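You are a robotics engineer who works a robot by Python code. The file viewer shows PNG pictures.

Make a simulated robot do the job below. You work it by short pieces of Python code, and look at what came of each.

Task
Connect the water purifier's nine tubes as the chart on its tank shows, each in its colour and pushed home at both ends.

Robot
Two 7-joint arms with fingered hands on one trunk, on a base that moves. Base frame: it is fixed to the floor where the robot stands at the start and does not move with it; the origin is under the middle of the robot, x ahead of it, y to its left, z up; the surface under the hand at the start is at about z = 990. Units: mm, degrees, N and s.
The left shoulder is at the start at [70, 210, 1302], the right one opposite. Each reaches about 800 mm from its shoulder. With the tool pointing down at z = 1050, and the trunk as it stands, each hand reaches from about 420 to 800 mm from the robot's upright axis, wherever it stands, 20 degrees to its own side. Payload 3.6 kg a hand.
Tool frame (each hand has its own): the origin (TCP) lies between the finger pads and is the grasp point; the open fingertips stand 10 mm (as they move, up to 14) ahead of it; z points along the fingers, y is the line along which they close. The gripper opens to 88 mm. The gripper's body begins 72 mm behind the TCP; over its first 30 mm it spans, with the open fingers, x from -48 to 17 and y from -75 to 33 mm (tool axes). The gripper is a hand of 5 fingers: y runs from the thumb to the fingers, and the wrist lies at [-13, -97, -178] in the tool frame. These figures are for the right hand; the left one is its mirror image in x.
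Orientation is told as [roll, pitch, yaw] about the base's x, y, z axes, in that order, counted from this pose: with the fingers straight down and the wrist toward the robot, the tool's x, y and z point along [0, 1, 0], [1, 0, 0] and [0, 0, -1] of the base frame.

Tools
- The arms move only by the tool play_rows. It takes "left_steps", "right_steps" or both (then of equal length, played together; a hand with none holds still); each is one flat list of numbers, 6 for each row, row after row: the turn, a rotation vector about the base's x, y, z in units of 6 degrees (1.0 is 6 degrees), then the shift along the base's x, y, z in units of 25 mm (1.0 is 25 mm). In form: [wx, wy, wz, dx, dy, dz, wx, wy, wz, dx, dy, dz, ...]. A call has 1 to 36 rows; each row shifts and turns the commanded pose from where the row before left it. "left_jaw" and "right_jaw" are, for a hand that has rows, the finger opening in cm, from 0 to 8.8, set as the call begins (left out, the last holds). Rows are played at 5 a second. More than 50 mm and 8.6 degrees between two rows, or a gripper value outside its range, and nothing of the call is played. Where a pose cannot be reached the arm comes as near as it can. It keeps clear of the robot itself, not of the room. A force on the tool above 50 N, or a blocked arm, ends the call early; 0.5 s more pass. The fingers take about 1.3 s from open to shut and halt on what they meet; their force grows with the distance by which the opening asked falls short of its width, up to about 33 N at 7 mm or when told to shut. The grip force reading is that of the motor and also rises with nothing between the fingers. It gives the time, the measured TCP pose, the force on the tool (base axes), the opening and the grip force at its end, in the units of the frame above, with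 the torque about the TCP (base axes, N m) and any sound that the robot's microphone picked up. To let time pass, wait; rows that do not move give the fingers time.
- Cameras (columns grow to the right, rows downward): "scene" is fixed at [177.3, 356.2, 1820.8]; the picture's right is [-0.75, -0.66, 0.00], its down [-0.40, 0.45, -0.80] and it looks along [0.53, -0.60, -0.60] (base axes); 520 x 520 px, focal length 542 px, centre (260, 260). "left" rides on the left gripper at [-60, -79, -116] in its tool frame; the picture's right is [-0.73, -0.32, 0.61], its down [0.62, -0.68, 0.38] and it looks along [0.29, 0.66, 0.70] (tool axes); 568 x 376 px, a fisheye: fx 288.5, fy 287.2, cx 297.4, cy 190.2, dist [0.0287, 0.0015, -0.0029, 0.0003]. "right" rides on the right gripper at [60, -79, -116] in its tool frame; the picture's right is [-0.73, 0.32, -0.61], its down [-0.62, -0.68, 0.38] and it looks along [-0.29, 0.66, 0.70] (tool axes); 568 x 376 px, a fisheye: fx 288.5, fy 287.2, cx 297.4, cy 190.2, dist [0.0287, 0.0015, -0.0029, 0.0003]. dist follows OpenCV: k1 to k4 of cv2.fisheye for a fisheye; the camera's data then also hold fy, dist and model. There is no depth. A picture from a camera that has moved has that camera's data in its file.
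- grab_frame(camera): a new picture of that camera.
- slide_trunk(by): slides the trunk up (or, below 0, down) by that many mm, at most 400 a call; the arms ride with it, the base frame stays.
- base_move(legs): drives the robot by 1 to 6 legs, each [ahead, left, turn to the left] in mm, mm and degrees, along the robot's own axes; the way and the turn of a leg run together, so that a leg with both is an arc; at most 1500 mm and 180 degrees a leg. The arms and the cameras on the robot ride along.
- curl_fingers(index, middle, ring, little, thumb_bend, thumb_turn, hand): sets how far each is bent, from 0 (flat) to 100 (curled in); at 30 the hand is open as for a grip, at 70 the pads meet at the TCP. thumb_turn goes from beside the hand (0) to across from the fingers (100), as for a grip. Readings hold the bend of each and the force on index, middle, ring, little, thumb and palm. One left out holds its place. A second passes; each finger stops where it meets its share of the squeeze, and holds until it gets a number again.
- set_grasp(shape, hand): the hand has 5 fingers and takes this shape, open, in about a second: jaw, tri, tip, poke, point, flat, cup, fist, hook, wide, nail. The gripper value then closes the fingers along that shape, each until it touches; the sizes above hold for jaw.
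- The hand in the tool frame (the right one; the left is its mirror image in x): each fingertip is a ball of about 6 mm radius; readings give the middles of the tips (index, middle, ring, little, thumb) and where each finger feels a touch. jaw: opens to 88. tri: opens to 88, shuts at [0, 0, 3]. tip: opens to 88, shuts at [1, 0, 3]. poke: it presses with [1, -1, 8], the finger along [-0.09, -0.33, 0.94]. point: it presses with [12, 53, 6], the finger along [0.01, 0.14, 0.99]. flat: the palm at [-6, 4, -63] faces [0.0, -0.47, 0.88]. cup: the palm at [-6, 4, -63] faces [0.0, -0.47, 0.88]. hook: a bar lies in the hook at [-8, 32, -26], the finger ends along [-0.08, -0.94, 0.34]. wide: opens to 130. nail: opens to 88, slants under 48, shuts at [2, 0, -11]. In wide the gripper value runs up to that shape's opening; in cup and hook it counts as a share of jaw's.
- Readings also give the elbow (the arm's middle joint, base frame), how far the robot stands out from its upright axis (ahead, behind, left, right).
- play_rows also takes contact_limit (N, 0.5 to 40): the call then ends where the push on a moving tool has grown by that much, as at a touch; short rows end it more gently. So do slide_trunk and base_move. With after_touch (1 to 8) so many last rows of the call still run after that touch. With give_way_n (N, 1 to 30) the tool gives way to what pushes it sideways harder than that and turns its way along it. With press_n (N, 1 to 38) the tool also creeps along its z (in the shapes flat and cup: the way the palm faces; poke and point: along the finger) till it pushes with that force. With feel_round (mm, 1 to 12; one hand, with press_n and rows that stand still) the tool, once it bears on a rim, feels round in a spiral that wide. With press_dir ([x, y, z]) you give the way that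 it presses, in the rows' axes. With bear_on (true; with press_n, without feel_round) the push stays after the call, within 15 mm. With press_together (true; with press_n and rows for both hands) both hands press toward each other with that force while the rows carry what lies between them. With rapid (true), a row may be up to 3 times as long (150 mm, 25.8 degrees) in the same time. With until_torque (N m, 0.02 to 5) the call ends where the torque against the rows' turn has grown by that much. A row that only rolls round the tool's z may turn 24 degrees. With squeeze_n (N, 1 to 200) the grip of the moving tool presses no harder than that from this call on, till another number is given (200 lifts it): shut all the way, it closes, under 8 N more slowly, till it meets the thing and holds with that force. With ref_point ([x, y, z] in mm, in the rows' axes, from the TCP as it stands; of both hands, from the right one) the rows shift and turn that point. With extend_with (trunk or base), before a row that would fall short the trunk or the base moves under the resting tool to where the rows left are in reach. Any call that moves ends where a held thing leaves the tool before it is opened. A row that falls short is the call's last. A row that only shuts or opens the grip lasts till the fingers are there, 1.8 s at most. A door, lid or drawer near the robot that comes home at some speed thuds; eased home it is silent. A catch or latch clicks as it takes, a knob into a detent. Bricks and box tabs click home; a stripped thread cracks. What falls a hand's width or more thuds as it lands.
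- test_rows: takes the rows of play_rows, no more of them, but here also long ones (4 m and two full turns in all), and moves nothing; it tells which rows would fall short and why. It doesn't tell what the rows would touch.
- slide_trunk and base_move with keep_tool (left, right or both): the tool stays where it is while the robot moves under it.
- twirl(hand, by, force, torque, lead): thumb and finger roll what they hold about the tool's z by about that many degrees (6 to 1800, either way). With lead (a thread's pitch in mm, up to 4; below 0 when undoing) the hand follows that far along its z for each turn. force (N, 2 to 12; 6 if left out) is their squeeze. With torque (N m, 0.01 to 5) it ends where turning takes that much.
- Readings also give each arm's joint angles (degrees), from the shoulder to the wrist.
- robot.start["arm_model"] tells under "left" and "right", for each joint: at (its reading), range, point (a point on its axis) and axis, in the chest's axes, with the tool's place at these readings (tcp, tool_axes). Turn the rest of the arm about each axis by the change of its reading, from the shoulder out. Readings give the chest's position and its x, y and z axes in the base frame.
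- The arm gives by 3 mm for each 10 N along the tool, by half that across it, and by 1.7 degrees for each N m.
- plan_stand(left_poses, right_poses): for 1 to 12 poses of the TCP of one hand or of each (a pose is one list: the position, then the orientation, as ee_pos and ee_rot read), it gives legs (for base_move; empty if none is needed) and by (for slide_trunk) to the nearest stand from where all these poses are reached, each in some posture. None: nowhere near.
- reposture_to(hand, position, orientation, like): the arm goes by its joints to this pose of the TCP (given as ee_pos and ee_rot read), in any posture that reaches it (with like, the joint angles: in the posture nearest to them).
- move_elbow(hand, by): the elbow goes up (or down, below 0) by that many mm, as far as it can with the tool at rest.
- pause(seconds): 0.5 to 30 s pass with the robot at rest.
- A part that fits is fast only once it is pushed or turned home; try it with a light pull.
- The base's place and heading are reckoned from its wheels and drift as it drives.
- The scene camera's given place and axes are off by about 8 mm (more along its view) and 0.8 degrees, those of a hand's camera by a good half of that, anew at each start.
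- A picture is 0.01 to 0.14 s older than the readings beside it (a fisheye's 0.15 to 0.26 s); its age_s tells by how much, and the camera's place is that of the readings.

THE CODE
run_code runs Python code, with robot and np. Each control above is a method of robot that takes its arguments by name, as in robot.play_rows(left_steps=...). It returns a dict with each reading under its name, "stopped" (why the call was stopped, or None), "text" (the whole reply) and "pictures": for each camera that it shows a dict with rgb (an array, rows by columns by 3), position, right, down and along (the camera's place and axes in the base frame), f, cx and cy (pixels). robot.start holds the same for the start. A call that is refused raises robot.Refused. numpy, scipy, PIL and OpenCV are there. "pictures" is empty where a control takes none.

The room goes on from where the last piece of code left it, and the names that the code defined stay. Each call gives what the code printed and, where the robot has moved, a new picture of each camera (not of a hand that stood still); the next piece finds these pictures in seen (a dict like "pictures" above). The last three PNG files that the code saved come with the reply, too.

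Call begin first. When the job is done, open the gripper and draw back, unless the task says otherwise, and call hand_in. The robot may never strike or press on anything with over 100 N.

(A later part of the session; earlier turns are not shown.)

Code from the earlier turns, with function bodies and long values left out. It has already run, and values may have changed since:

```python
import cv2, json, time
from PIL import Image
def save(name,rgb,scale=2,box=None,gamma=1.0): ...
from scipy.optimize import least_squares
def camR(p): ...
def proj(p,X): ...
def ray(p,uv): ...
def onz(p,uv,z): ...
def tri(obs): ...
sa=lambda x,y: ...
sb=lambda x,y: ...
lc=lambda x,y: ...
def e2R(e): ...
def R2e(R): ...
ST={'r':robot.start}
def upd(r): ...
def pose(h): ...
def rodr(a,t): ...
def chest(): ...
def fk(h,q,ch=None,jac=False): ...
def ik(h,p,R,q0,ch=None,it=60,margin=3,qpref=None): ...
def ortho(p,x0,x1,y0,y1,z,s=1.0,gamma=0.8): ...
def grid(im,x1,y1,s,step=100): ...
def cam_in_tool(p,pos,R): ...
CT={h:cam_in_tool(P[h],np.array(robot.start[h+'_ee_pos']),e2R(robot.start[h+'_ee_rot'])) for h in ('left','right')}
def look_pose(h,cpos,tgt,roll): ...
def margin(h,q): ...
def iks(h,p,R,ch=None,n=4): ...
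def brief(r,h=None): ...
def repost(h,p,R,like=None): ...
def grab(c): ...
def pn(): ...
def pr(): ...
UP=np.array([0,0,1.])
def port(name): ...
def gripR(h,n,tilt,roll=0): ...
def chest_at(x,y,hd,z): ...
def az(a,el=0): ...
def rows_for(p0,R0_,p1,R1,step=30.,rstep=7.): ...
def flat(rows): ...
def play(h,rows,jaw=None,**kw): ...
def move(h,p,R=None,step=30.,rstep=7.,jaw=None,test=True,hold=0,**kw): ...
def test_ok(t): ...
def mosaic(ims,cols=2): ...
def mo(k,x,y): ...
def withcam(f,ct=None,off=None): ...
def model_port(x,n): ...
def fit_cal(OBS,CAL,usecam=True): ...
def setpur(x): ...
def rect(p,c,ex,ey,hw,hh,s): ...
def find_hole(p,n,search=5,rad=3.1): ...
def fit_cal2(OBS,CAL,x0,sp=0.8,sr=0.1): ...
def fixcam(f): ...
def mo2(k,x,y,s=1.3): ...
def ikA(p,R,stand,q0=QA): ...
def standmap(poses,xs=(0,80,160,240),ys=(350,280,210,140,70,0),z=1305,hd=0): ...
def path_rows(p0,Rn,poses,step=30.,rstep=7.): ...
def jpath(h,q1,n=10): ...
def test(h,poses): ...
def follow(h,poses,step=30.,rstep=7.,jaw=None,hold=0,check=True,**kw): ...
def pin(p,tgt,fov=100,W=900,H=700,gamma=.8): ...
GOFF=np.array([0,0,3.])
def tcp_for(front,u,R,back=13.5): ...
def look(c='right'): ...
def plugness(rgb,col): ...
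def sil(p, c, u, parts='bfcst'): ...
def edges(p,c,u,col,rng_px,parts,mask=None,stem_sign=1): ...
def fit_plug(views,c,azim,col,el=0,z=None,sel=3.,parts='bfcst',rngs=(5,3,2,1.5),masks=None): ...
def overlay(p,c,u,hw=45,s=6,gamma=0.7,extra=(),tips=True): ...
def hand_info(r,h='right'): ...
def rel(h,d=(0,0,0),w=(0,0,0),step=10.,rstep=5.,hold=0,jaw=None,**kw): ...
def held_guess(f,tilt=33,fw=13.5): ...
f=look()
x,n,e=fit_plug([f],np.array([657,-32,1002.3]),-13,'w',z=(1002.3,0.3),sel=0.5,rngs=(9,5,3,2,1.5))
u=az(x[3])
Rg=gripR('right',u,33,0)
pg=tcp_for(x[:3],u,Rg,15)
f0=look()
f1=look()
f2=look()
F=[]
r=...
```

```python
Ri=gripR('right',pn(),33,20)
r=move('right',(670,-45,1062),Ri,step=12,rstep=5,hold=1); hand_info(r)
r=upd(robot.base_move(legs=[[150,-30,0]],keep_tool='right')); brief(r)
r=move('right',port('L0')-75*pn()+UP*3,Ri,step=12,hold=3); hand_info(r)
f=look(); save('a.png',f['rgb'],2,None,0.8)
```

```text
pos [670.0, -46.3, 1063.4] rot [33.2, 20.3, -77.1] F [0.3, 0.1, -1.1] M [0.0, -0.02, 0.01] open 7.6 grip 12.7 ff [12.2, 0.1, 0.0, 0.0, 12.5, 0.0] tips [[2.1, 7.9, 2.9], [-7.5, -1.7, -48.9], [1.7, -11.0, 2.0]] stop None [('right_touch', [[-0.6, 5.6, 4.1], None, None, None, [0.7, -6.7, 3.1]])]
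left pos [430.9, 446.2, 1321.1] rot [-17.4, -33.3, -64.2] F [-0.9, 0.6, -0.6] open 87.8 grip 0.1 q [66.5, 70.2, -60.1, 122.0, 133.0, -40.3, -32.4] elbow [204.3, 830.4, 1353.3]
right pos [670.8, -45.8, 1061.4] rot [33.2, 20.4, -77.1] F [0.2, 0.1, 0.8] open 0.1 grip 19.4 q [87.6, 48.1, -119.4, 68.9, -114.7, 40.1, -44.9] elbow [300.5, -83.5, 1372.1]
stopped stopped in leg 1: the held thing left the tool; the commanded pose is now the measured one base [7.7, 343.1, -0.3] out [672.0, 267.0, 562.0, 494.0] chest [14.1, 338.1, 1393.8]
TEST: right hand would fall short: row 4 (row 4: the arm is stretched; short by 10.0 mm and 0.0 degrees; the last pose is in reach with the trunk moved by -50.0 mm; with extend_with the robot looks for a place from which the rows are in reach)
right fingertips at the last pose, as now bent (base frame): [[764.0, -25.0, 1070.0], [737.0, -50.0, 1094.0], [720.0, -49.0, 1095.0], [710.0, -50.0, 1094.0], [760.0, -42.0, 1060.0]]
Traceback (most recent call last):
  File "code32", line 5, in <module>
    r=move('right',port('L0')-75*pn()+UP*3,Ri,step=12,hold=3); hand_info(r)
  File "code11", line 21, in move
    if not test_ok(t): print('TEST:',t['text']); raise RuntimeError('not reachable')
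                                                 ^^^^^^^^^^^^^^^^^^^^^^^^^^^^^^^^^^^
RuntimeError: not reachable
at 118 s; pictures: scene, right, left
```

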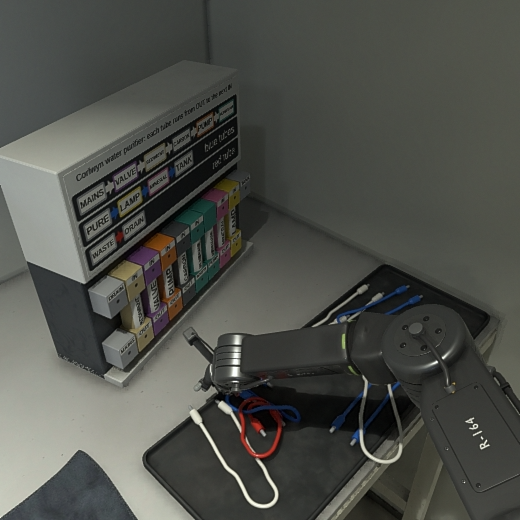

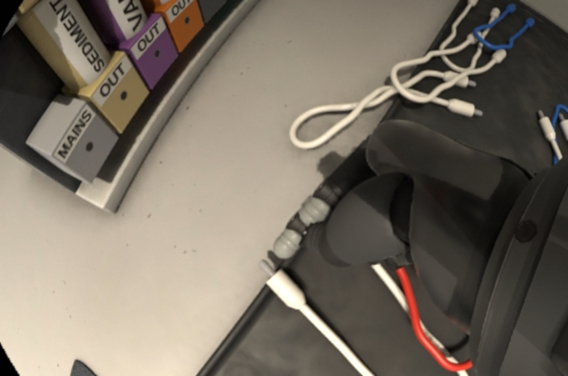

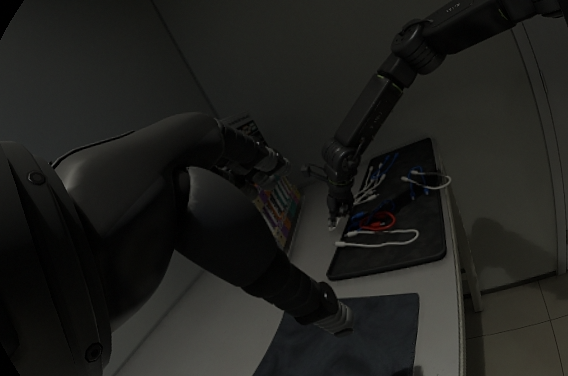

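```python
r=play('right',[[0]*6]*5,jaw=3.0,squeeze_n=10)
r=move('right',(620,-20,1200),gripR('right',az(45),15,10))
r=upd(robot.base_move(legs=[[0,-140,0]]))
r=move('right',(570,-20,1200),gripR('right',az(80),0,0)); brief(r)
for roll in range(-90,120,30):
    p,R=look_pose('left',np.array([590,170,1220.]),[565,-20,1240],roll)
    q,ep,er,pts=ik('left',p,R,ST['r']['left_joint angles']); print(roll,p,q.round(),round(ep),round(margin('left',q).min()),pts[3])
```

```text
left pos [429.2, 305.5, 1320.6] rot [-17.5, -33.3, -64.3] F [0.2, -0.3, -0.7] open 87.8 grip 0.0 q [67.2, 70.1, -59.9, 122.0, 133.0, -40.7, -31.7] elbow [203.9, 686.8, 1353.5]
right pos [569.9, -20.0, 1199.8] rot [0.2, 0.1, -10.1] F [0.1, 0.2, -0.1] open 29.2 grip 0.1 q [115.1, 48.5, -123.7, 109.8, -117.7, 59.8, -98.8] elbow [283.6, -225.7, 1467.0]
stopped None base [8.8, 197.3, -0.4] out [605.0, 267.0, 563.0, 500.0] chest [11.2, 200.6, 1388.2]
-90 [ 543.61   27.05 1237.01] [ 44. -13. -28.  38. 128. -68.  24.] 0 10 [ 304.69  328.26 1194.32]
-60 [ 546.27   25.24 1223.2 ] [ 59. -14. -56.  16. 161. -78. -16.] 13 3 [ 338.63  316.14 1250.45]
-30 [ 555.48   22.92 1212.67] [ 63. -11. -62.  18. 161. -78. -41.] 27 3 [ 348.43  325.85 1263.32]
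0 [ 568.76   20.71 1208.24] [ 68. -10. -69.  19. 161. -78. -68.] 32 3 [ 358.59  329.47 1285.04]
30 [ 582.57   19.19 1211.1 ] [ 73. -11. -76.  18. 161. -78. -94.] 28 3 [ 365.5   326.65 1309.09]
60 [ 593.19   18.78 1220.48] [  78.  -12.  -82.   15.  161.  -78. -119.] 16 3 [ 367.88  318.61 1329.69]
90 [ 597.79   19.59 1233.87] [  70.   -9.  -48.   31.  119.  -74. -133.] 0 7 [ 368.81  342.36 1305.6 ]
at 126 s; pictures: scene, right, left
```

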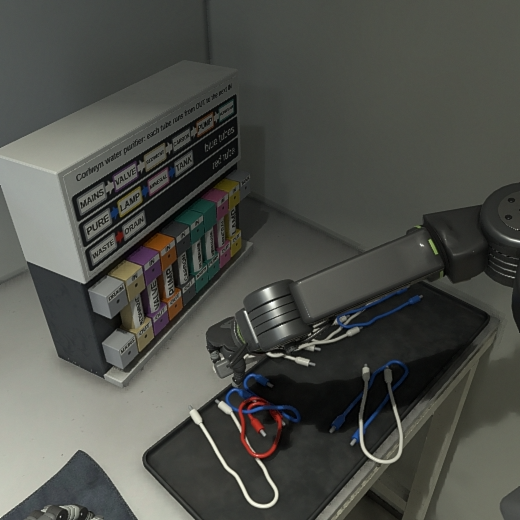

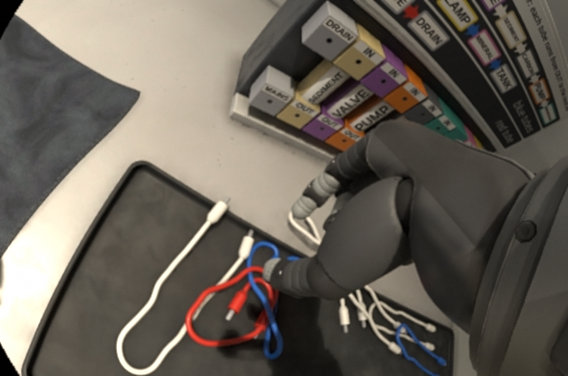

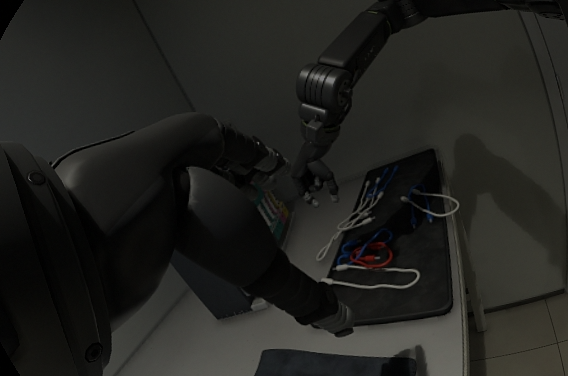

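```python
def look_pose2(h,cpos,tgt,roll,off=(33,0)):
    p,R=look_pose(h,cpos,tgt,roll); Rc=R@CT[h][1]
    Rc=Rc@rodr(np.array([0,1.,0]),np.radians(-off[0]))@rodr(np.array([1.,0,0]),np.radians(off[1])); R=Rc@CT[h][1].T
    return np.array(cpos,float)-R@CT[h][0],R
for roll in range(-90,120,30):
    p,R=look_pose2('left',np.array([570,170,1200.]),[540,-20,1230],roll)
    q,ep,er,pts=ik('left',p,R,ST['r']['left_joint angles']); print(roll,p,q.round(),round(ep),round(margin('left',q).min()),pts[3])
```

```text
-90 [ 521.72   39.54 1140.62] [ 43.   1. -47.  55. 114. -57.  39.] 0 24 [ 303.89  398.44 1176.23]
-60 [ 564.62   32.3  1137.66] [ 48.  -8. -36.  34. 116. -59.  -2.] 0 15 [ 321.01  351.84 1205.34]
-30 [ 603.78   29.1  1156.59] [ 60. -16. -25.   9. 121. -65. -45.] 14 7 [ 345.52  317.28 1263.39]
0 [ 628.7    30.81 1192.34] [ 62. -16. -23.  10. 128. -68. -74.] 24 7 [ 351.05  318.22 1275.14]
30 [ 632.71   36.97 1235.33] [ 59. -13. -21.  23. 128. -71. -96.] 24 10 [ 348.24  330.68 1259.7 ]
60 [ 614.72   45.92 1274.04] [  68.  -10.  -50.   17.  161.  -78. -128.] 4 3 [ 362.42  335.53 1290.89]
90 [ 579.57   55.27 1298.09] [  58.   -5.  -36.   41.  141.  -78. -145.] 0 3 [ 349.67  367.24 1245.24]
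at 126 s; pictures: none, as the robot has not moved
```

```python
upd(robot.set_grasp(shape='tip',hand='left')); play('left',[[0]*6]*5,jaw=2.0)
r=move('right',(540,-50,1205),gripR('right',az(80),0,0))
p,R=look_pose2('left',np.array([570,150,1200.]),[540,-50,1235],-85)
q,ep,er,pts=ik('left',p,R,ST['r']['left_joint angles']); ps=jpath('left',q,6); print(np.array([a for a,b in ps]))
r=follow('left',ps,hold=2); brief(r)
ims=[]
for sh in ['tip','nail','tri','jaw']:
    upd(robot.set_grasp(shape=sh,hand='right')); r=play('right',[[0]*6]*8,jaw=0.9); hand_info(r)
    f=look('left'); pp,RR=pose('right')
    im=rect(f,pp+RR@np.array([0,0,-35.]),-RR[:,1],RR[:,2],65,55,5); ims.append((255*(im/255.)**0.45).astype(np.uint8))
Image.fromarray(mosaic(ims)).save('a.png')
```

```text
[[ 475.6   280.8  1311.15]
 [ 516.9   244.41 1291.3 ]
 [ 546.94  199.78 1262.17]
 [ 561.86  146.74 1224.96]
 [ 557.39   85.38 1182.76]
 [ 529.5    16.82 1140.85]]
left pos [528.3, 16.9, 1140.1] rot [-106.9, 29.5, -40.9] F [-0.5, 0.0, 0.4] open 18.8 grip 0.0 q [51.7, 3.5, -67.8, 51.1, 141.5, -46.7, 23.4] elbow [328.2, 402.4, 1205.7]
right pos [540.4, -52.9, 1205.3] rot [0.1, -0.2, -9.6] F [-0.8, 0.3, -0.1] open 29.2 grip 0.0 q [117.0, 57.7, -123.9, 117.2, -120.0, 61.8, -101.6] elbow [249.7, -259.3, 1456.5]
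stopped None base [8.8, 197.3, -0.4] out [588.0, 267.0, 278.0, 533.0] chest [13.9, 198.0, 1390.8]
pos [540.7, -50.3, 1205.3] rot [0.1, -0.2, -9.6] F [0.1, 0.03, 0.02] M [-0.01, -0.01, -0.02] open 7.9 grip 0.1 ff [0.0, 0.0, 0.0, 0.1, 0.1, 0.0] tips [[0.4, 10.4, 2.9], [-7.5, -2.7, -39.2], [0.3, -10.8, 2.3]] stop None []
pos [540.7, -50.3, 1205.3] rot [0.1, -0.2, -9.6] F [-0.04, 0.05, -0.06] M [0.01, 0.02, -0.01] open 8.0 grip 0.1 ff [0.0, 0.1, 0.0, 0.1, 0.0, 0.0] tips [[3.1, 10.4, -10.4], [-7.5, -2.7, -39.2], [2.6, -11.7, -11.0]] stop None []
pos [540.7, -50.3, 1205.3] rot [0.1, -0.2, -9.6] F [0.0, -0.07, 0.03] M [0.0, -0.01, 0.01] open 7.7 grip 0.0 ff [0.0, 0.0, 0.0, 0.0, 0.0, 0.0] tips [[7.4, 10.0, 4.4], [-6.6, 10.7, 3.0], [0.1, -10.6, 3.1]] stop None []
pos [540.7, -50.3, 1205.3] rot [0.1, -0.2, -9.6] F [0.11, 0.04, -0.04] M [0.01, -0.01, 0.0] open 7.2 grip 0.1 ff [0.0, 0.0, 0.1, 0.0, 0.1, 0.0] tips [[4.9, 11.2, 3.8], [-8.5, 10.3, 3.6], [-0.1, -10.5, 3.8]] stop None []
at 155 s; pictures: scene, right, left, a.png
```

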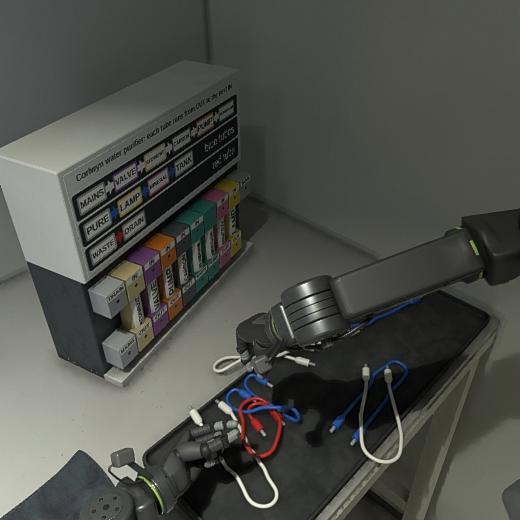

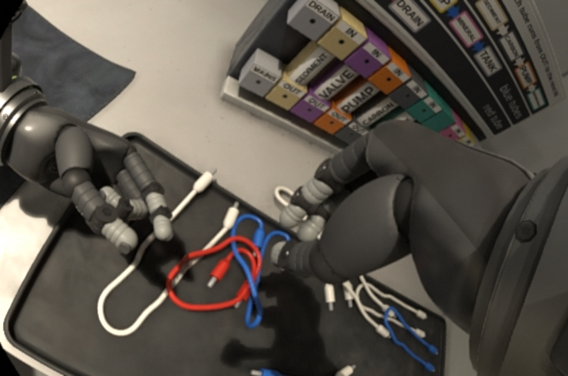

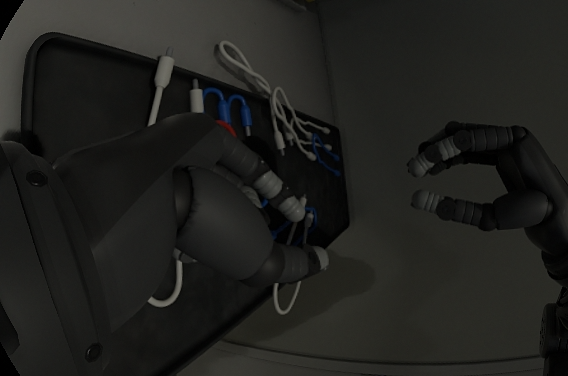

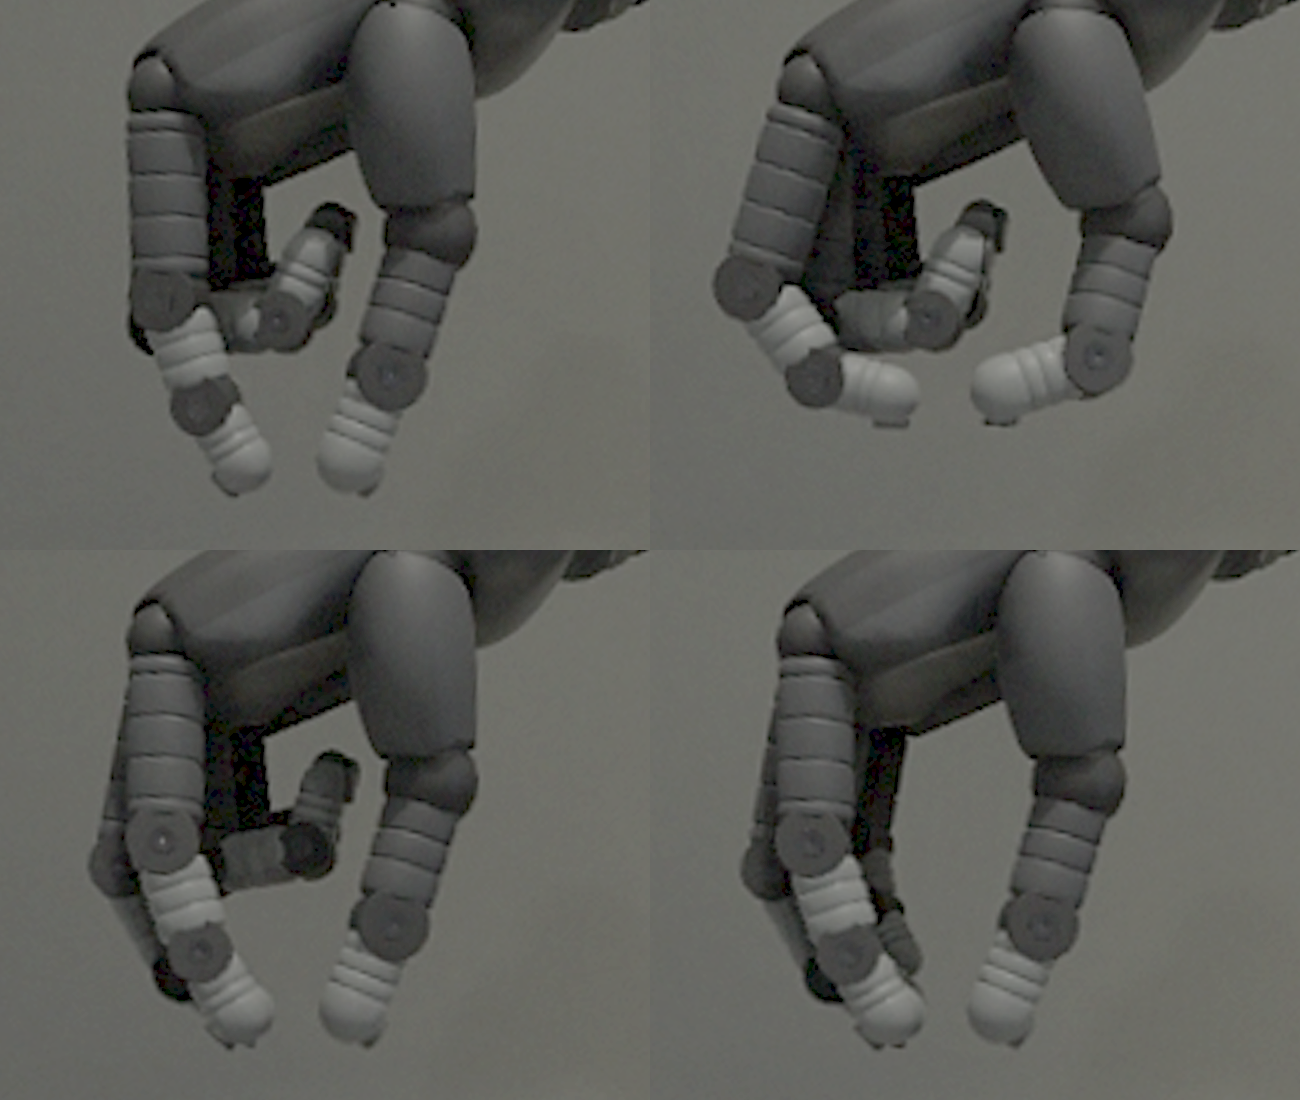

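```python
QLPARK=np.array([67.2,70.1,-59.9,122.0,133.0,-40.7,-31.7])
r=move('right',(540,-130,1200),gripR('right',az(80),15,0))
r=follow('left',jpath('left',QLPARK,6)); brief(r,'left')
upd(robot.set_grasp(shape='tip',hand='right'))
u=az(88); Rg=gripR('right',u,33,0)
r=move('right',np.array([480,-185,1002.])-50*u+UP*50,Rg,jaw=2.6,hold=3); brief(r,'right')
f=look()
x,n,e=fit_plug([f],np.array([474,-176,1002.3]),90,'b',z=(1002.3,0.3),sel=0.5,rngs=(14,9,5,3,2,1.5)); print(x,n,e)
Image.fromarray(overlay(f,x[:3],az(x[3],x[4]))).save('b.png')
```

```text
left pos [429.8, 306.7, 1325.1] rot [-17.1, -33.4, -64.4] F [-0.4, 0.4, -0.3] open 18.8 grip 0.0 q [52.0, 65.6, -41.2, 122.0, 124.2, -46.8, -24.9] elbow [207.1, 681.4, 1320.8]
stopped None base [8.8, 197.3, -0.4] out [573.0, 267.0, 557.0, 571.0] chest [12.6, 199.6, 1390.4]
TEST: right hand would fall short: row 6, 7 (row 6: joint 7 at its end (1 is at the shoulder); short by 11.0 mm and 3.0 degrees; another posture of the arm reaches the last pose; with extend_with the robot looks for a place from which the rows are in reach)
right fingertips at the last pose, as now bent (base frame): [[528.0, -235.0, 1050.0], [475.0, -261.0, 1079.0], [471.0, -275.0, 1075.0], [471.0, -286.0, 1076.0], [431.0, -232.0, 1050.0]]
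Traceback (most recent call last):
  File "code36", line 7, in <module>
    r=move('right',np.array([480,-185,1002.])-50*u+UP*50,Rg,jaw=2.6,hold=3); brief(r,'right')
  File "code11", line 21, in move
    if not test_ok(t): print('TEST:',t['text']); raise RuntimeError('not reachable')
                                                 ^^^^^^^^^^^^^^^^^^^^^^^^^^^^^^^^^^^
RuntimeError: not reachable
at 161 s; pictures: scene, right, left
```

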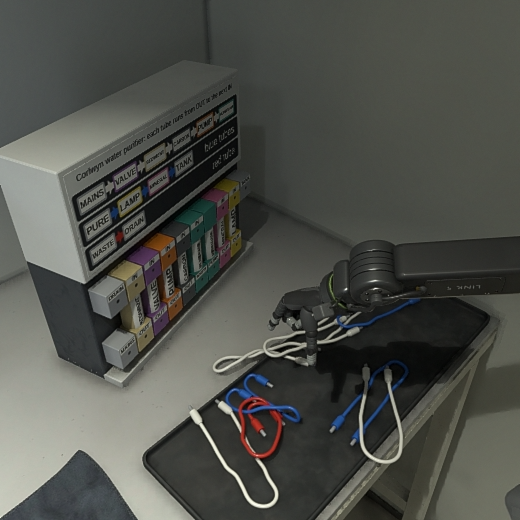

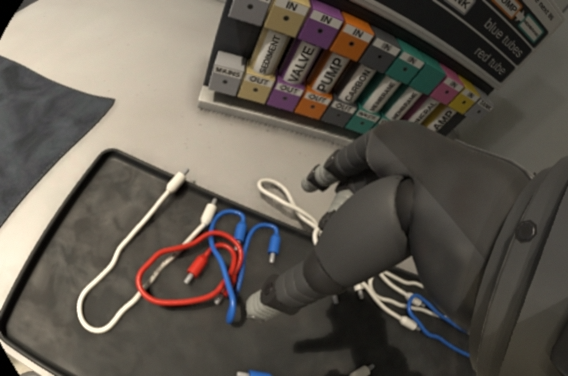

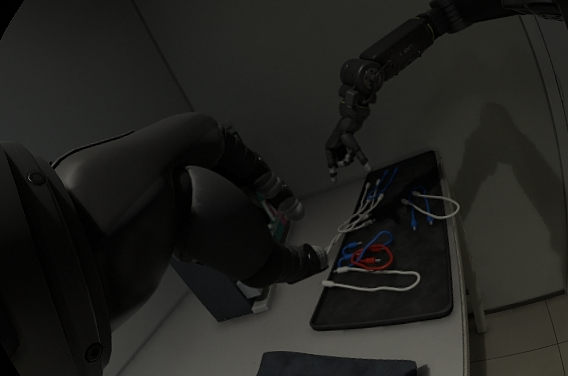

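```python
standmap([((474,-190,1004),Rg),((474,-235,1050),Rg)],xs=(-120,-60,0),ys=(160,110,60),z=1390)
r=upd(robot.base_move(legs=[[-80,-110,0]])); 
r=move('right',np.array([480,-185,1002.])-50*u+UP*50,Rg,jaw=2.6,hold=3); brief(r,'right')
f=look()
x,n,e=fit_plug([f],np.array([474,-176,1002.3]),90,'b',z=(1002.3,0.3),sel=0.5,rngs=(14,9,5,3,2,1.5)); print(x,n,e)
Image.fromarray(overlay(f,x[:3],az(x[3],x[4]))).save('b.png')
```

```text
x 0 y160:5/-1  y110:20/3  y60:32/28
x -60 y160:4/-1  y110:9/-1  y60:33/13
x -120 y160:-1/-1  y110:5/-1  y60:9/4
right pos [476.7, -236.7, 1052.1] rot [33.0, 0.3, -2.1] F [-0.2, 0.4, -0.1] open 24.1 grip 0.1 q [55.6, 68.9, -80.7, 86.4, -70.5, 22.5, -171.9] elbow [114.4, -395.5, 1315.2]
stopped None base [-68.9, 93.4, -0.2] out [588.0, 267.0, 557.0, 548.0] chest [-66.1, 90.1, 1389.7]
[ 468.12 -173.71 1002.28   91.72   -0.  ] [47] 0.28328098048620987
at 166 s; pictures: scene, right, left, b.png
```

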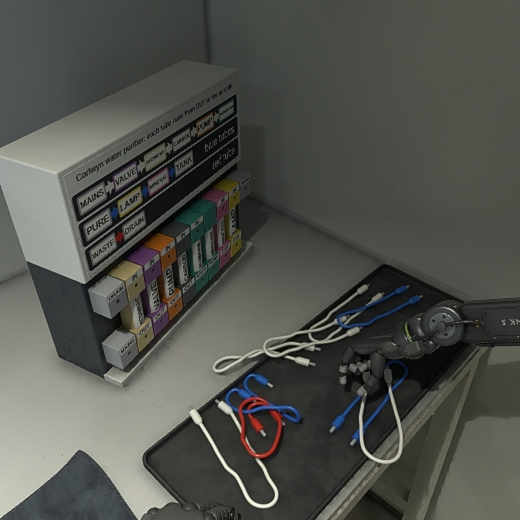

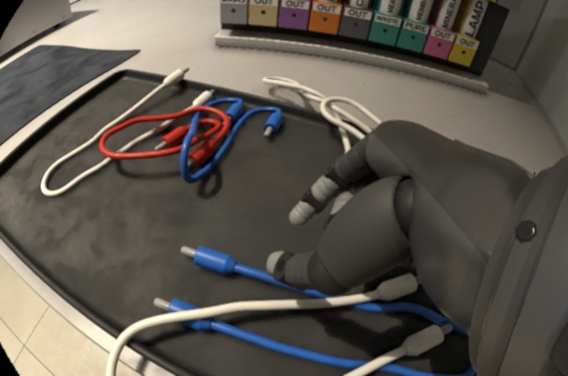

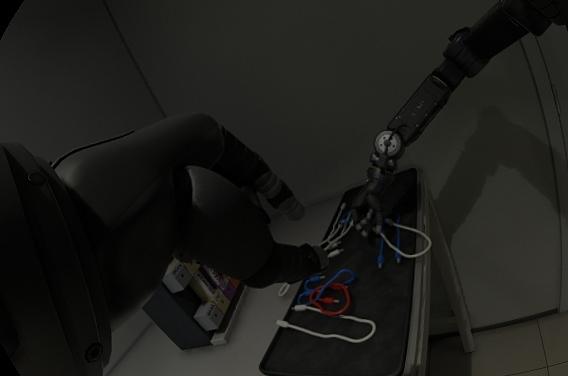

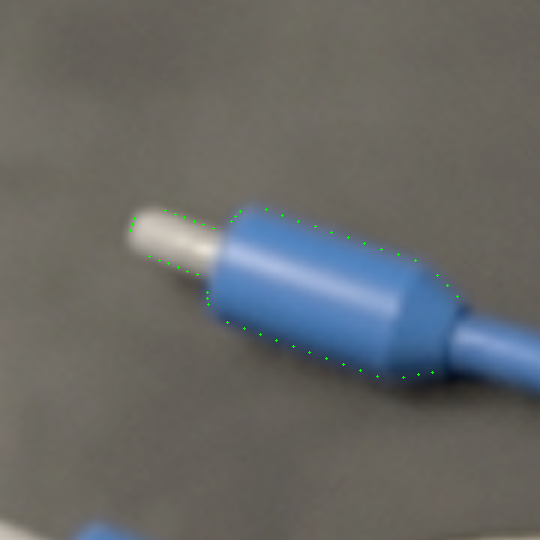

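```python
Z6=[0]*6
def gframe(tilt):
    t=np.radians(tilt); return np.array([np.cos(t),0,np.sin(t)]),np.array([0,1.,0]),np.array([np.sin(t),0,-np.cos(t)])
def pick(x,tilt=33,back=13,sq=8,roll=0,h='right',jaw=2.4,goff=GOFF):
    u=az(x[3]); Rg=gripR(h,u,tilt,roll); pg=np.array(x[:3])-back*u-Rg@goff
    r=move(h,pg+UP*12,Rg,hold=1,jaw=jaw)
    r=rel(h,(0,0,-16),step=1.5,contact_limit=2.5); print('touch z',r[h+'_ee_pos'][2],'want',round(pg[2],1),r.get(h+'_touch'))
    r=play(h,[Z6]*8,jaw=0,squeeze_n=sq,press_n=2.5,press_dir=[0,0,-1]); hand_info(r,h)
    return r
def held_fit(f,col,tilt=33,x0=(13,0,0,0,0),stem_sign=1,extra_views=(),ysig=0.3,yawsig=2.5,rngs=(6,4,2.5,1.5),tipidx=(0,4),bodymax=7.):
    # x: front distance, ey, ev, pitch(up+), yaw(right+) in the grasp frame
    p,R=f['tcp']; a,y,v=gframe(tilt); tips=f['tips']
    ey0=(np.mean([tips[i][1] for i in tipidx[:-1]])+tips[4][1])/2
    def pose_(x):
        u=a*np.cos(np.radians(x[3]))+v*np.sin(np.radians(x[3])); u=u*np.cos(np.radians(x[4]))+y*np.sin(np.radians(x[4]))
        c=GOFF+x[1]*y+x[2]*v+x[0]*u; return p+R@c,R@u
    def masker(g):
        C=[(proj(g,p+R@t)[0],7.5*g['f']/np.linalg.norm(p+R@t-g['position'])) for t in tips[list(tipidx)]]
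        return C
    x=np.array(x0,float); x[1]=ey0; views=[f]+list(extra_views)
    for rp in rngs:
        c,u=pose_(x); E=[]
        for g in views:
            C=masker(g); X,_,K=sil(g,c,u,'bfst'); ax=(X-c)@u
            e=edges(g,c,u,col,rp,'bfst',lambda uv,k:any(np.linalg.norm(uv-cc)<rr for cc,rr in C),stem_sign)
            E.append([t for t in e if ax[t[0]]>-bodymax])
        def res(z):
            c,u=pose_(z); o=[]
            for g,e in zip(views,E):
                uv=proj(g,sil(g,c,u,'bfst')[0]); o+=[w*(uv[i]-m)@n/0.5 for i,m,n,w in e]
            return np.array(o+[(z[1]-ey0)/ysig*3,z[4]/yawsig*3,z[3]/30,z[2]/10])
        s=least_squares(res,x,loss='soft_l1'); x=s.x
    return x,*pose_(x),[len(e) for e in E]
def touch_av(r,tilt=33):
    a,y,v=gframe(tilt); out=[]
    for i,t in enumerate(r.get('right_touch') or []):
        if t: c=np.array(r['right_fingertips'][i]); d=np.array(t)-c; out.append((i,'c',np.round([(c-GOFF)@a,c[1],(c-GOFF)@v],1).tolist(),'d',np.round([d@a,d[1],d@v],1).tolist()))
    return out
r=pick(x,sq=8)
r=rel('right',(0,0,15),step=5,hold=2); 
ims=[]
def mon(tag,col='b',tilt=33,x0=(13,0,0,0,0),**kw):
    r=ST['r']; f=look(); xx,c,u,n=held_fit(f,col,tilt,x0,**kw); ims.append(overlay(f,c,u,hw=40,s=4))
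    print(tag,'t',r['time'],xx.round(1),n,'ff',[r['right_finger forces'][i] for i in (0,1,4)],touch_av(r,tilt)); return xx,c,u,f
mon('lift')
for k in range(3):
    r=upd(robot.pause(seconds=8)); mon('wait')
Image.fromarray(mosaic(ims,4)).save('a.png')
```

```text
STOPPED: stopped in row 10 (right hand): the force on the tool changed by as much as was asked; the commanded pose now lies on the row's line, as far along as the tool got
touch z 1006.1 want 1004.8 [None, None, None, None, [-3.6, -19.8, 9.0]]
pos [470.1, -188.7, 1006.1] rot [33.0, -0.2, 1.7] F [-0.91, -0.63, 2.62] M [-0.02, 0.04, 0.05] open 8.4 grip 6.3 ff [4.8, 0.0, 0.0, 0.1, 7.8, 0.0] tips [[1.0, 7.3, 3.6], [-6.4, -2.3, -48.4], [-0.2, -13.8, 2.3]] stop None [('right_touch', [[0.7, 4.2, 3.6], None, None, None, [-1.9, -12.4, 5.3]])]
lift t 174.7 [12.8 -3.2 -1.2  1.7 -0.3] [25] ff [3.7, 0.0, 3.7] [(0, 'c', [1.2, 7.3, 0.0], 'd', [-0.0, -3.5, -0.9]), (4, 'c', [-0.6, -13.7, 0.1], 'd', [1.1, 4.8, -0.2])]
wait t 183.0 [14.1 -1.7 -4.   3.7 -0.2] [26] ff [3.6, 0.0, 3.6] [(0, 'c', [1.8, 8.9, 0.2], 'd', [-1.3, -4.6, -2.5]), (4, 'c', [0.9, -12.3, 0.8], 'd', [-1.5, 4.3, -1.1])]
wait t 191.0 [14.1 -1.7 -3.9  3.6 -0.2] [26] ff [3.6, 0.1, 3.6] [(0, 'c', [1.8, 8.9, 0.2], 'd', [0.0, -3.6, -0.8]), (4, 'c', [0.9, -12.3, 0.8], 'd', [-0.6, 2.8, -1.3])]
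wait t 199.0 [13.5 -2.9 -3.4  3.2 -0.5] [26] ff [4.0, 0.0, 4.1] [(0, 'c', [1.4, 8.5, -0.5], 'd', [-0.5, -3.8, 0.2]), (4, 'c', [-0.6, -14.3, 1.4], 'd', [0.7, 4.3, -1.0])]
at 199 s; pictures: scene, right, a.png
```

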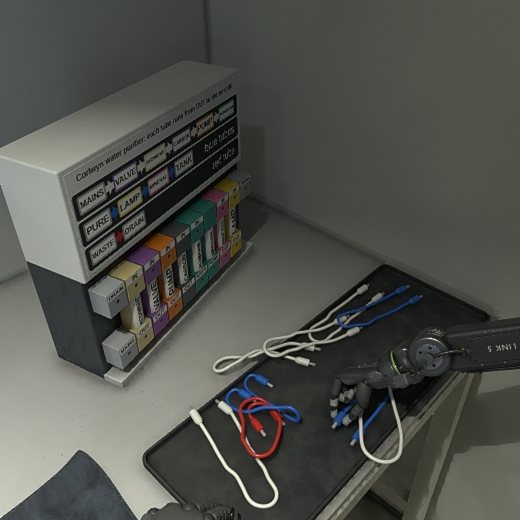

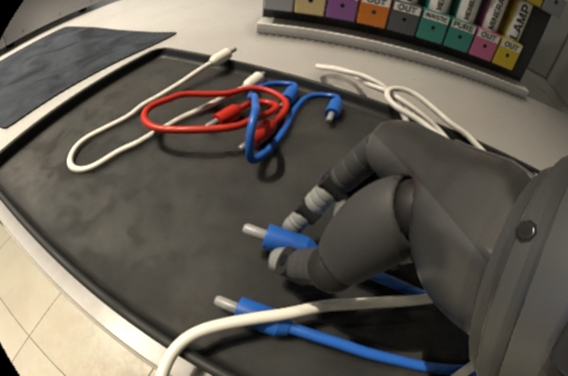

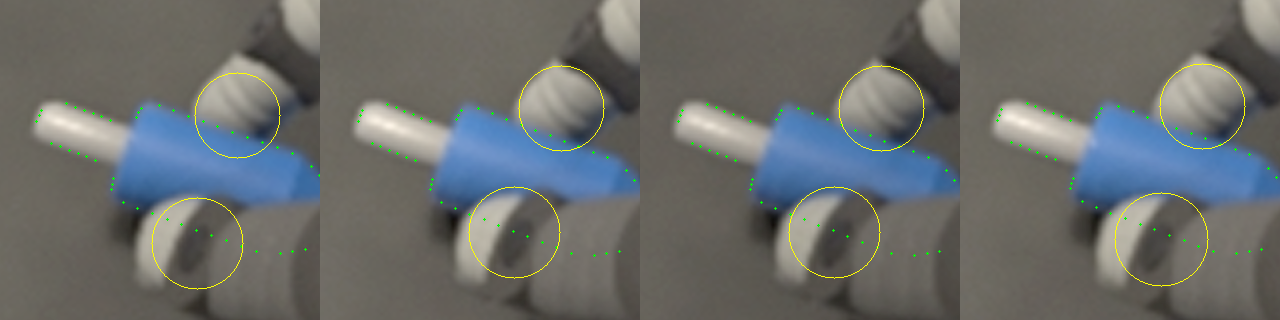

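```python
def crop(f,s=5,box=(232,200,322,280),gamma=.7):
    x0,y0,x1,y1=box; im=cv2.resize(f['rgb'][y0:y1,x0:x1],None,fx=s,fy=s,interpolation=cv2.INTER_CUBIC); im=(255*(im/255.)**gamma).astype(np.uint8)
    for a in range(0,(x1-x0)*s,10*s):
        for b in range(0,(y1-y0)*s,10*s): cv2.circle(im,(a,b),1,(255,0,0),-1)
    return im
cr=[]; ims=[]
def m2(tag,**kw):
    o=mon(tag,**kw); cr.append(crop(o[3],4)); return o
m2('start')
u=az(x[3])
for tag,w in (('roll+',u*15),('roll-',-u*15),('yaw-',-UP*30),('yaw+',UP*30),('roll+',u*15),('roll-',-u*15)):
    r=rel('right',(0,0,0),w,hold=2)
    if r['stopped']: break
    m2(tag)
r=upd(robot.pause(seconds=20)); m2('wait')
Image.fromarray(mosaic(cr,4)).save('a.png')
```

```text
start t 199.0 [13.5 -2.9 -3.3  2.8 -0.5] [26] ff [4.0, 0.0, 4.1] [(0, 'c', [1.4, 8.5, -0.5], 'd', [-0.5, -3.8, 0.2]), (4, 'c', [-0.6, -14.3, 1.4], 'd', [0.7, 4.3, -1.0])]
roll+ t 200.3 [13.6 -2.2 -3.3  3.8 -1.2] [26] ff [3.9, 0.0, 3.8] [(0, 'c', [0.9, 9.6, -0.5], 'd', [0.0, -4.0, 0.7]), (4, 'c', [-0.4, -14.1, 0.4], 'd', [0.7, 5.0, -0.0])]
roll- t 201.8 [13.6 -2.4 -2.2  5.6 -0.1] [27] ff [3.6, 0.0, 3.7] [(0, 'c', [0.9, 9.6, -0.5], 'd', [0.5, -4.3, 0.5]), (4, 'c', [-0.6, -14.5, 2.1], 'd', [1.7, 5.3, -0.9])]
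yaw- t 203.6 [13.2 -3.3 -2.9  3.6 -2.6] [25] ff [3.4, 0.1, 3.8] [(0, 'c', [1.8, 7.9, -0.8], 'd', [-0.9, -3.8, -1.0]), (4, 'c', [-1.1, -14.4, 1.0], 'd', [1.8, 5.3, -0.4])]
STOPPED: stopped in row 3 (right hand): the held thing left the tool; the commanded pose is now the measured one
wait t 225.1 [13.  -0.8  0.   0.   0. ] [0] ff [0.1, 0.0, 0.0] [(0, 'c', [1.2, -1.0, 2.1], 'd', [-0.2, 5.1, -3.9]), (4, 'c', [-6.3, -0.7, -1.6], 'd', [7.0, -8.4, 2.1])]
at 225 s; pictures: scene, right, a.png
```

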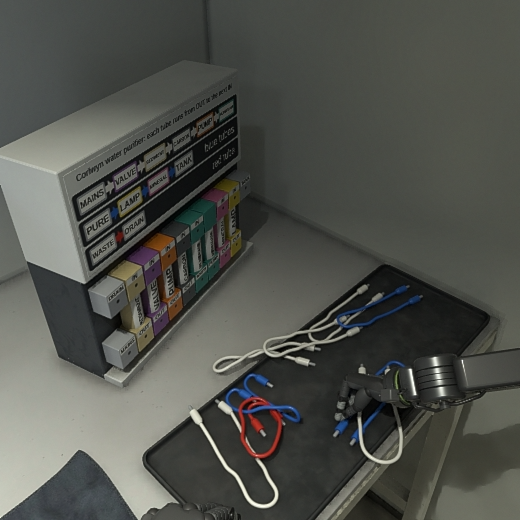

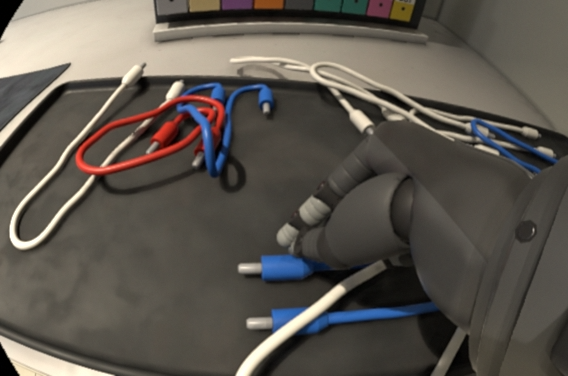

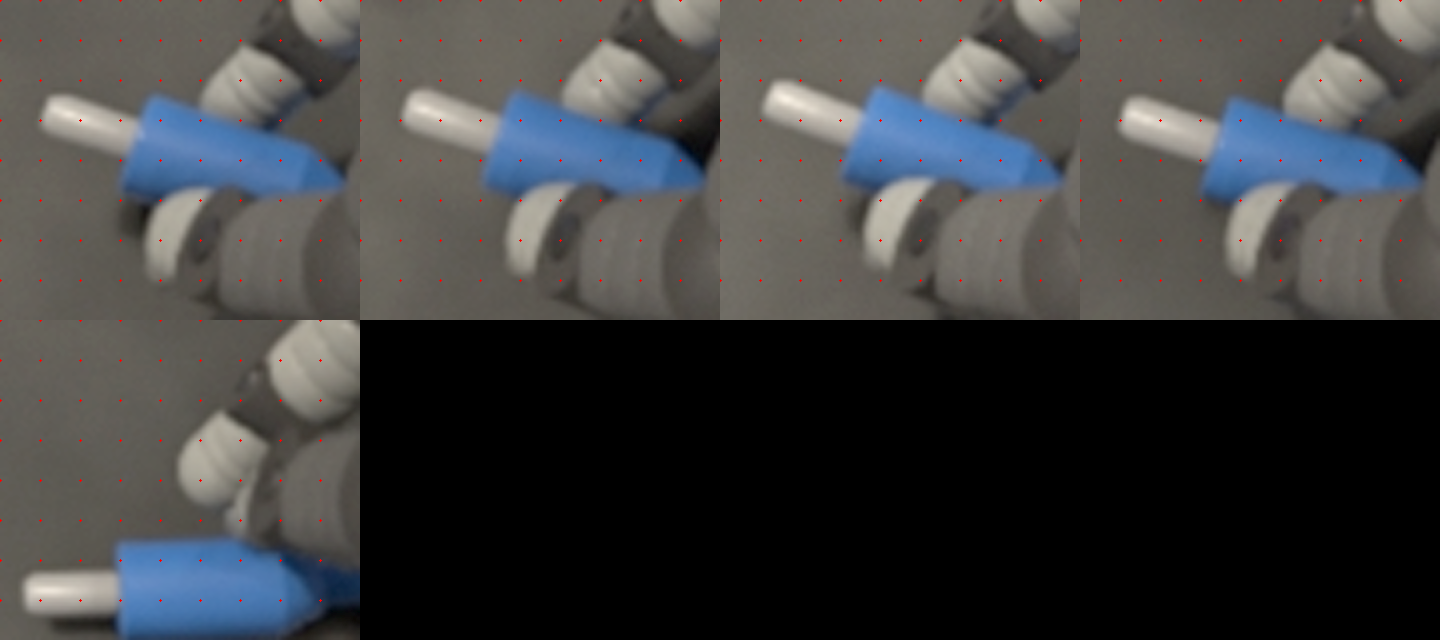

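```python
brief(ST['r'],'right')
r=play('right',[Z6]*4,jaw=2.6)
p,R=pose('right'); 
r=move('right',(480,-225,1055),gripR('right',az(65),33,0),hold=2)
r=upd(robot.base_move(legs=[[50,-30,0]],keep_tool='right')); brief(r,'right')
f=look(); save('a.png',f['rgb'],2,None,.8)
```

```text
right pos [469.2, -187.2, 1018.8] rot [32.9, 0.1, -22.0] F [0.2, -0.2, 0.3] open 0.1 grip 8.1 q [35.1, 64.0, -63.1, 100.5, -150.1, 29.6, -88.3] elbow [99.2, -383.4, 1272.4]
stopped None base [-68.9, 93.4, -0.2] out [568.0, 267.0, 558.0, 547.0] chest [-67.2, 90.1, 1389.2]
right pos [479.3, -225.1, 1054.7] rot [33.2, -0.1, -25.1] F [0.9, 0.2, -0.2] open 28.5 grip 0.1 q [30.2, 73.1, -59.1, 113.8, -155.9, 34.2, -77.4] elbow [115.9, -439.8, 1300.0]
stopped None base [-21.8, 61.6, -0.4] out [535.0, 267.0, 558.0, 568.0] chest [-18.8, 60.9, 1390.5]
at 232 s; pictures: scene, right, left, a.png
```

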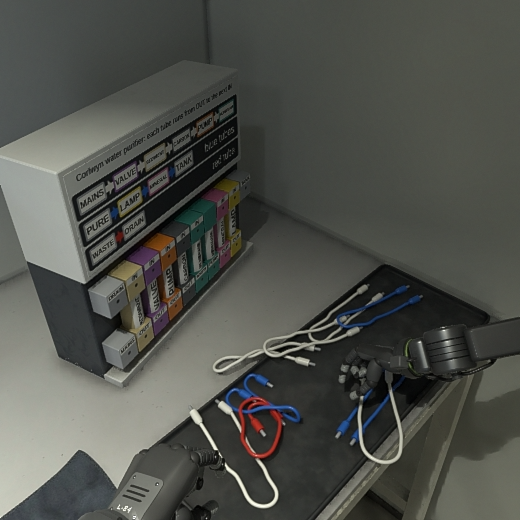

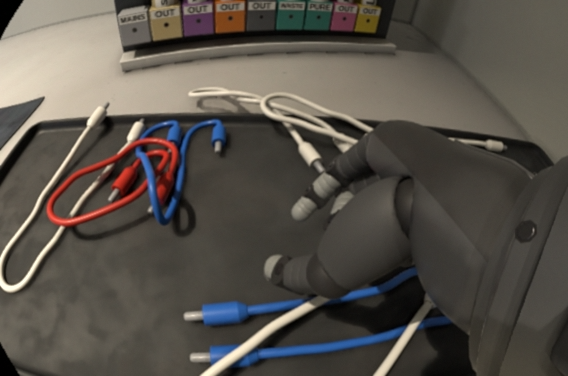

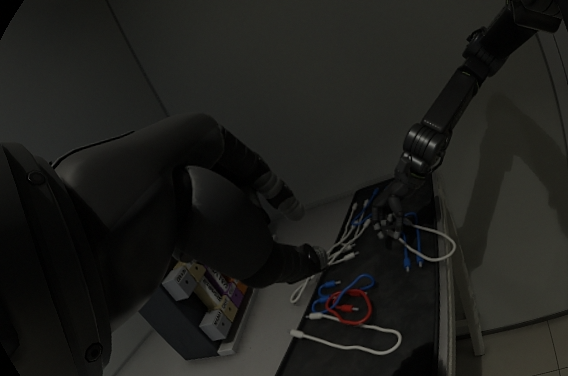

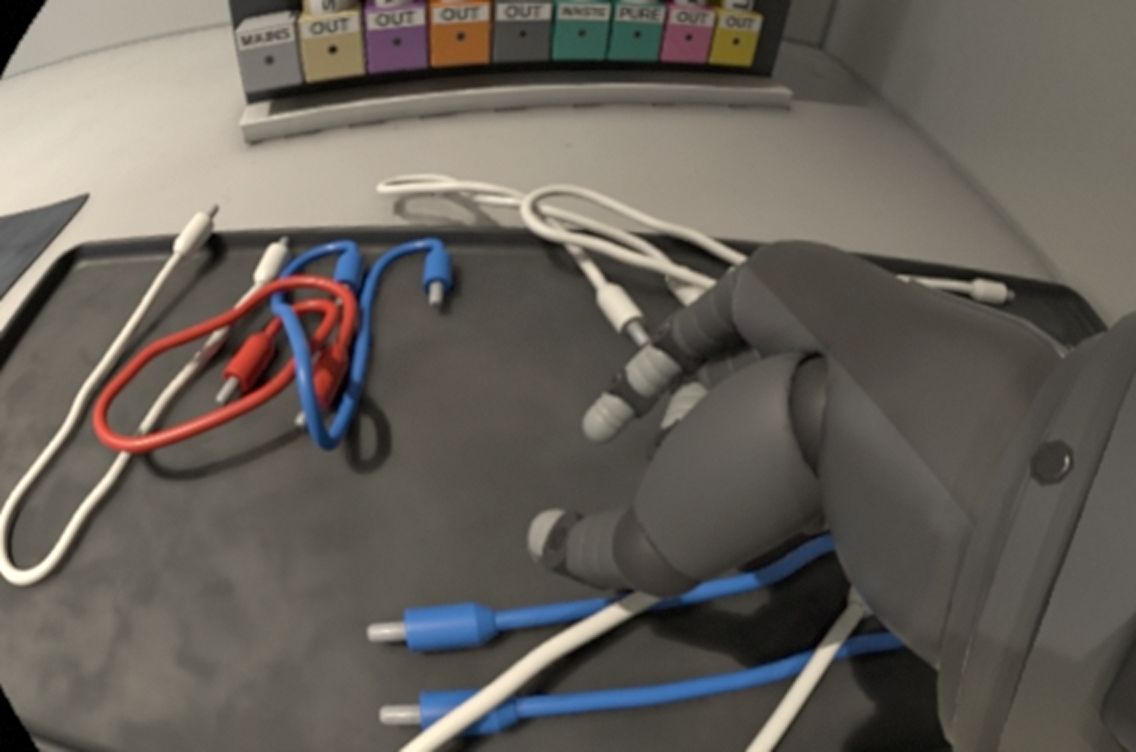

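```python
QC=np.array([60,70,-60,95,80,-55,20.])
def ikC(p,R,stand,q0=None):
    if q0 is None:
        a=np.degrees(np.arctan2(R[1,0],R[0,0])); a=(a+45)%360-45
        q0=QC.copy(); q0[6]=np.clip(110-a,-160,160)
    return ikA(p,R,stand,q0)
for stand in [(0,200,0,1390),(100,200,0,1390),(100,100,0,1390)]:
    print(stand)
    for a in (-20,13,50,90,130,170,200,240,270):
        m,q,pts=ikC((680,-60,1005),gripR('right',az(a),0,0),stand); print('  ',a,round(m),q.round().astype(int).tolist(),pts[3].round().astype(int).tolist())
for stand in [(100,300,0,1390),(160,250,0,1390),(160,330,0,1390)]:
    for p,R in [(port('L0')-12*pn(),gripR('right',pn(),33,0)),(port('L0')-12*pn(),gripR('right',pn(),33,15)),(port('L0')-70*pn()-UP*58,gripR('right',pn(),33,0))]:
        m,q,pts=ikC(p,R,stand); print(stand,round(m),q.round().astype(int).tolist(),pts[3].round().astype(int).tolist(),'A',round(ikA(p,R,stand)[0]))
```

```text
(0, 200, 0, 1390)
   -20 -1 [78, 4, -132, 20, 99, -77, 130] [365, -7, 1308]
   13 -1 [70, 1, -94, 10, 51, -71, 100] [357, 13, 1285]
   50 18 [65, 23, -80, 49, 35, -63, 80] [335, -104, 1270]
   90 37 [59, 32, -69, 54, 49, -44, 29] [310, -146, 1257]
   130 23 [62, 22, -56, 25, 90, -51, -56] [336, -101, 1269]
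   170 -1 [66, 21, -61, 20, 101, -75, -94] [343, -95, 1282]
   200 -1 [72, 23, -90, 23, 127, -74, -118] [348, -103, 1301]
   240 -1 [80, 13, -144, 17, 161, -78, -157] [363, -58, 1314]
   270 -1 [83, 8, -143, 22, 139, -78, -169] [369, -33, 1329]
(100, 200, 0, 1390)
   -20 -1 [88, 10, -144, 49, 105, -78, 146] [472, -45, 1355]
   13 3 [85, 25, -124, 70, 67, -78, 135] [454, -115, 1348]
   50 7 [64, 42, -90, 86, 33, -74, 99] [393, -190, 1283]
   90 31 [50, 50, -71, 89, 37, -50, 51] [344, -224, 1258]
   130 39 [50, 49, -65, 76, 81, -42, -24] [346, -222, 1257]
   170 14 [58, 38, -68, 49, 108, -67, -84] [395, -175, 1265]
   200 -1 [77, 23, -129, 25, 161, -78, -125] [449, -106, 1309]
   240 -1 [84, 20, -144, 35, 161, -78, -154] [459, -95, 1337]
   270 -1 [87, 16, -144, 43, 140, -78, -169] [466, -78, 1354]
(100, 100, 0, 1390)
   -20 -1 [88, 0, -144, 49, 110, -78, 153] [474, -92, 1356]
   13 3 [87, 8, -131, 64, 79, -78, 140] [474, -131, 1355]
   50 6 [77, 26, -110, 83, 43, -75, 115] [446, -219, 1317]
   90 22 [54, 38, -76, 90, 30, -59, 62] [382, -276, 1245]
   130 37 [52, 40, -69, 81, 65, -44, -3] [373, -286, 1244]
   170 20 [58, 32, -69, 58, 100, -61, -69] [406, -248, 1253]
   200 3 [71, 17, -98, 27, 131, -78, -111] [454, -168, 1290]
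   240 -1 [84, 9, -144, 34, 161, -78, -145] [470, -138, 1336]
   270 -1 [87, 7, -144, 41, 146, -78, -163] [473, -126, 1350]
(100, 300, 0, 1390) 18 [60, 27, -66, 51, 17, -63, 125] [422, -24, 1261] A 27
(100, 300, 0, 1390) 24 [64, 30, -68, 48, 38, -57, 119] [425, -37, 1278] A 32
(100, 300, 0, 1390) 17 [47, 34, -60, 64, 8, -64, 130] [376, -57, 1218] A 17
(160, 250, 0, 1390) 3 [56, 34, -69, 76, 15, -78, 135] [457, -107, 1248] A 14
(160, 250, 0, 1390) 11 [59, 38, -71, 75, 32, -70, 135] [454, -127, 1267] A 22
(160, 250, 0, 1390) 3 [39, 37, -59, 84, 4, -78, 136] [405, -123, 1200] A 13
(160, 330, 0, 1390) 11 [54, 42, -65, 74, 17, -70, 130] [434, -62, 1254] A 19
(160, 330, 0, 1390) 19 [58, 45, -67, 71, 36, -62, 126] [434, -76, 1274] A 28
(160, 330, 0, 1390) 13 [38, 46, -57, 82, 8, -68, 134] [386, -80, 1219] A 8
at 232 s; pictures: none, as the robot has not moved
```

```python
def drive(x,y,hd=0,keep=None):
    b=np.array(ST['r']['robot x, y, heading']); d=rodr(UP,-np.radians(b[2]))@np.array([x-b[0],y-b[1],0])
    kw={'keep_tool':keep} if keep else {}
    r=upd(robot.base_move(legs=[[float(d[0]),float(d[1]),float(hd-b[2])]],**kw))
    print('base',r['robot x, y, heading'],r['stopped']); return r
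standmap([((655,-12,1005),gripR('right',az(-8),5,0)),((760,-35,1005),gripR('right',az(13),5,0))],xs=(0,60,120),ys=(560,500,440,380),z=1390)
r=move('right',(560,-280,1120),gripR('right',az(30),20,15))
upd(robot.set_grasp(shape='tri',hand='right')); play('right',[Z6]*4,jaw=2.8)
```

```text
x 120 y560:15/-1  y500:9/-1  y440:6/23  y380:4/17
x 60 y560:-1/-1  y500:13/-1  y440:8/-1  y380:5/-1
x 0 y560:-1/-1  y500:-1/-1  y440:-1/-1  y380:-1/-1
at 236 s; pictures: scene, right
```

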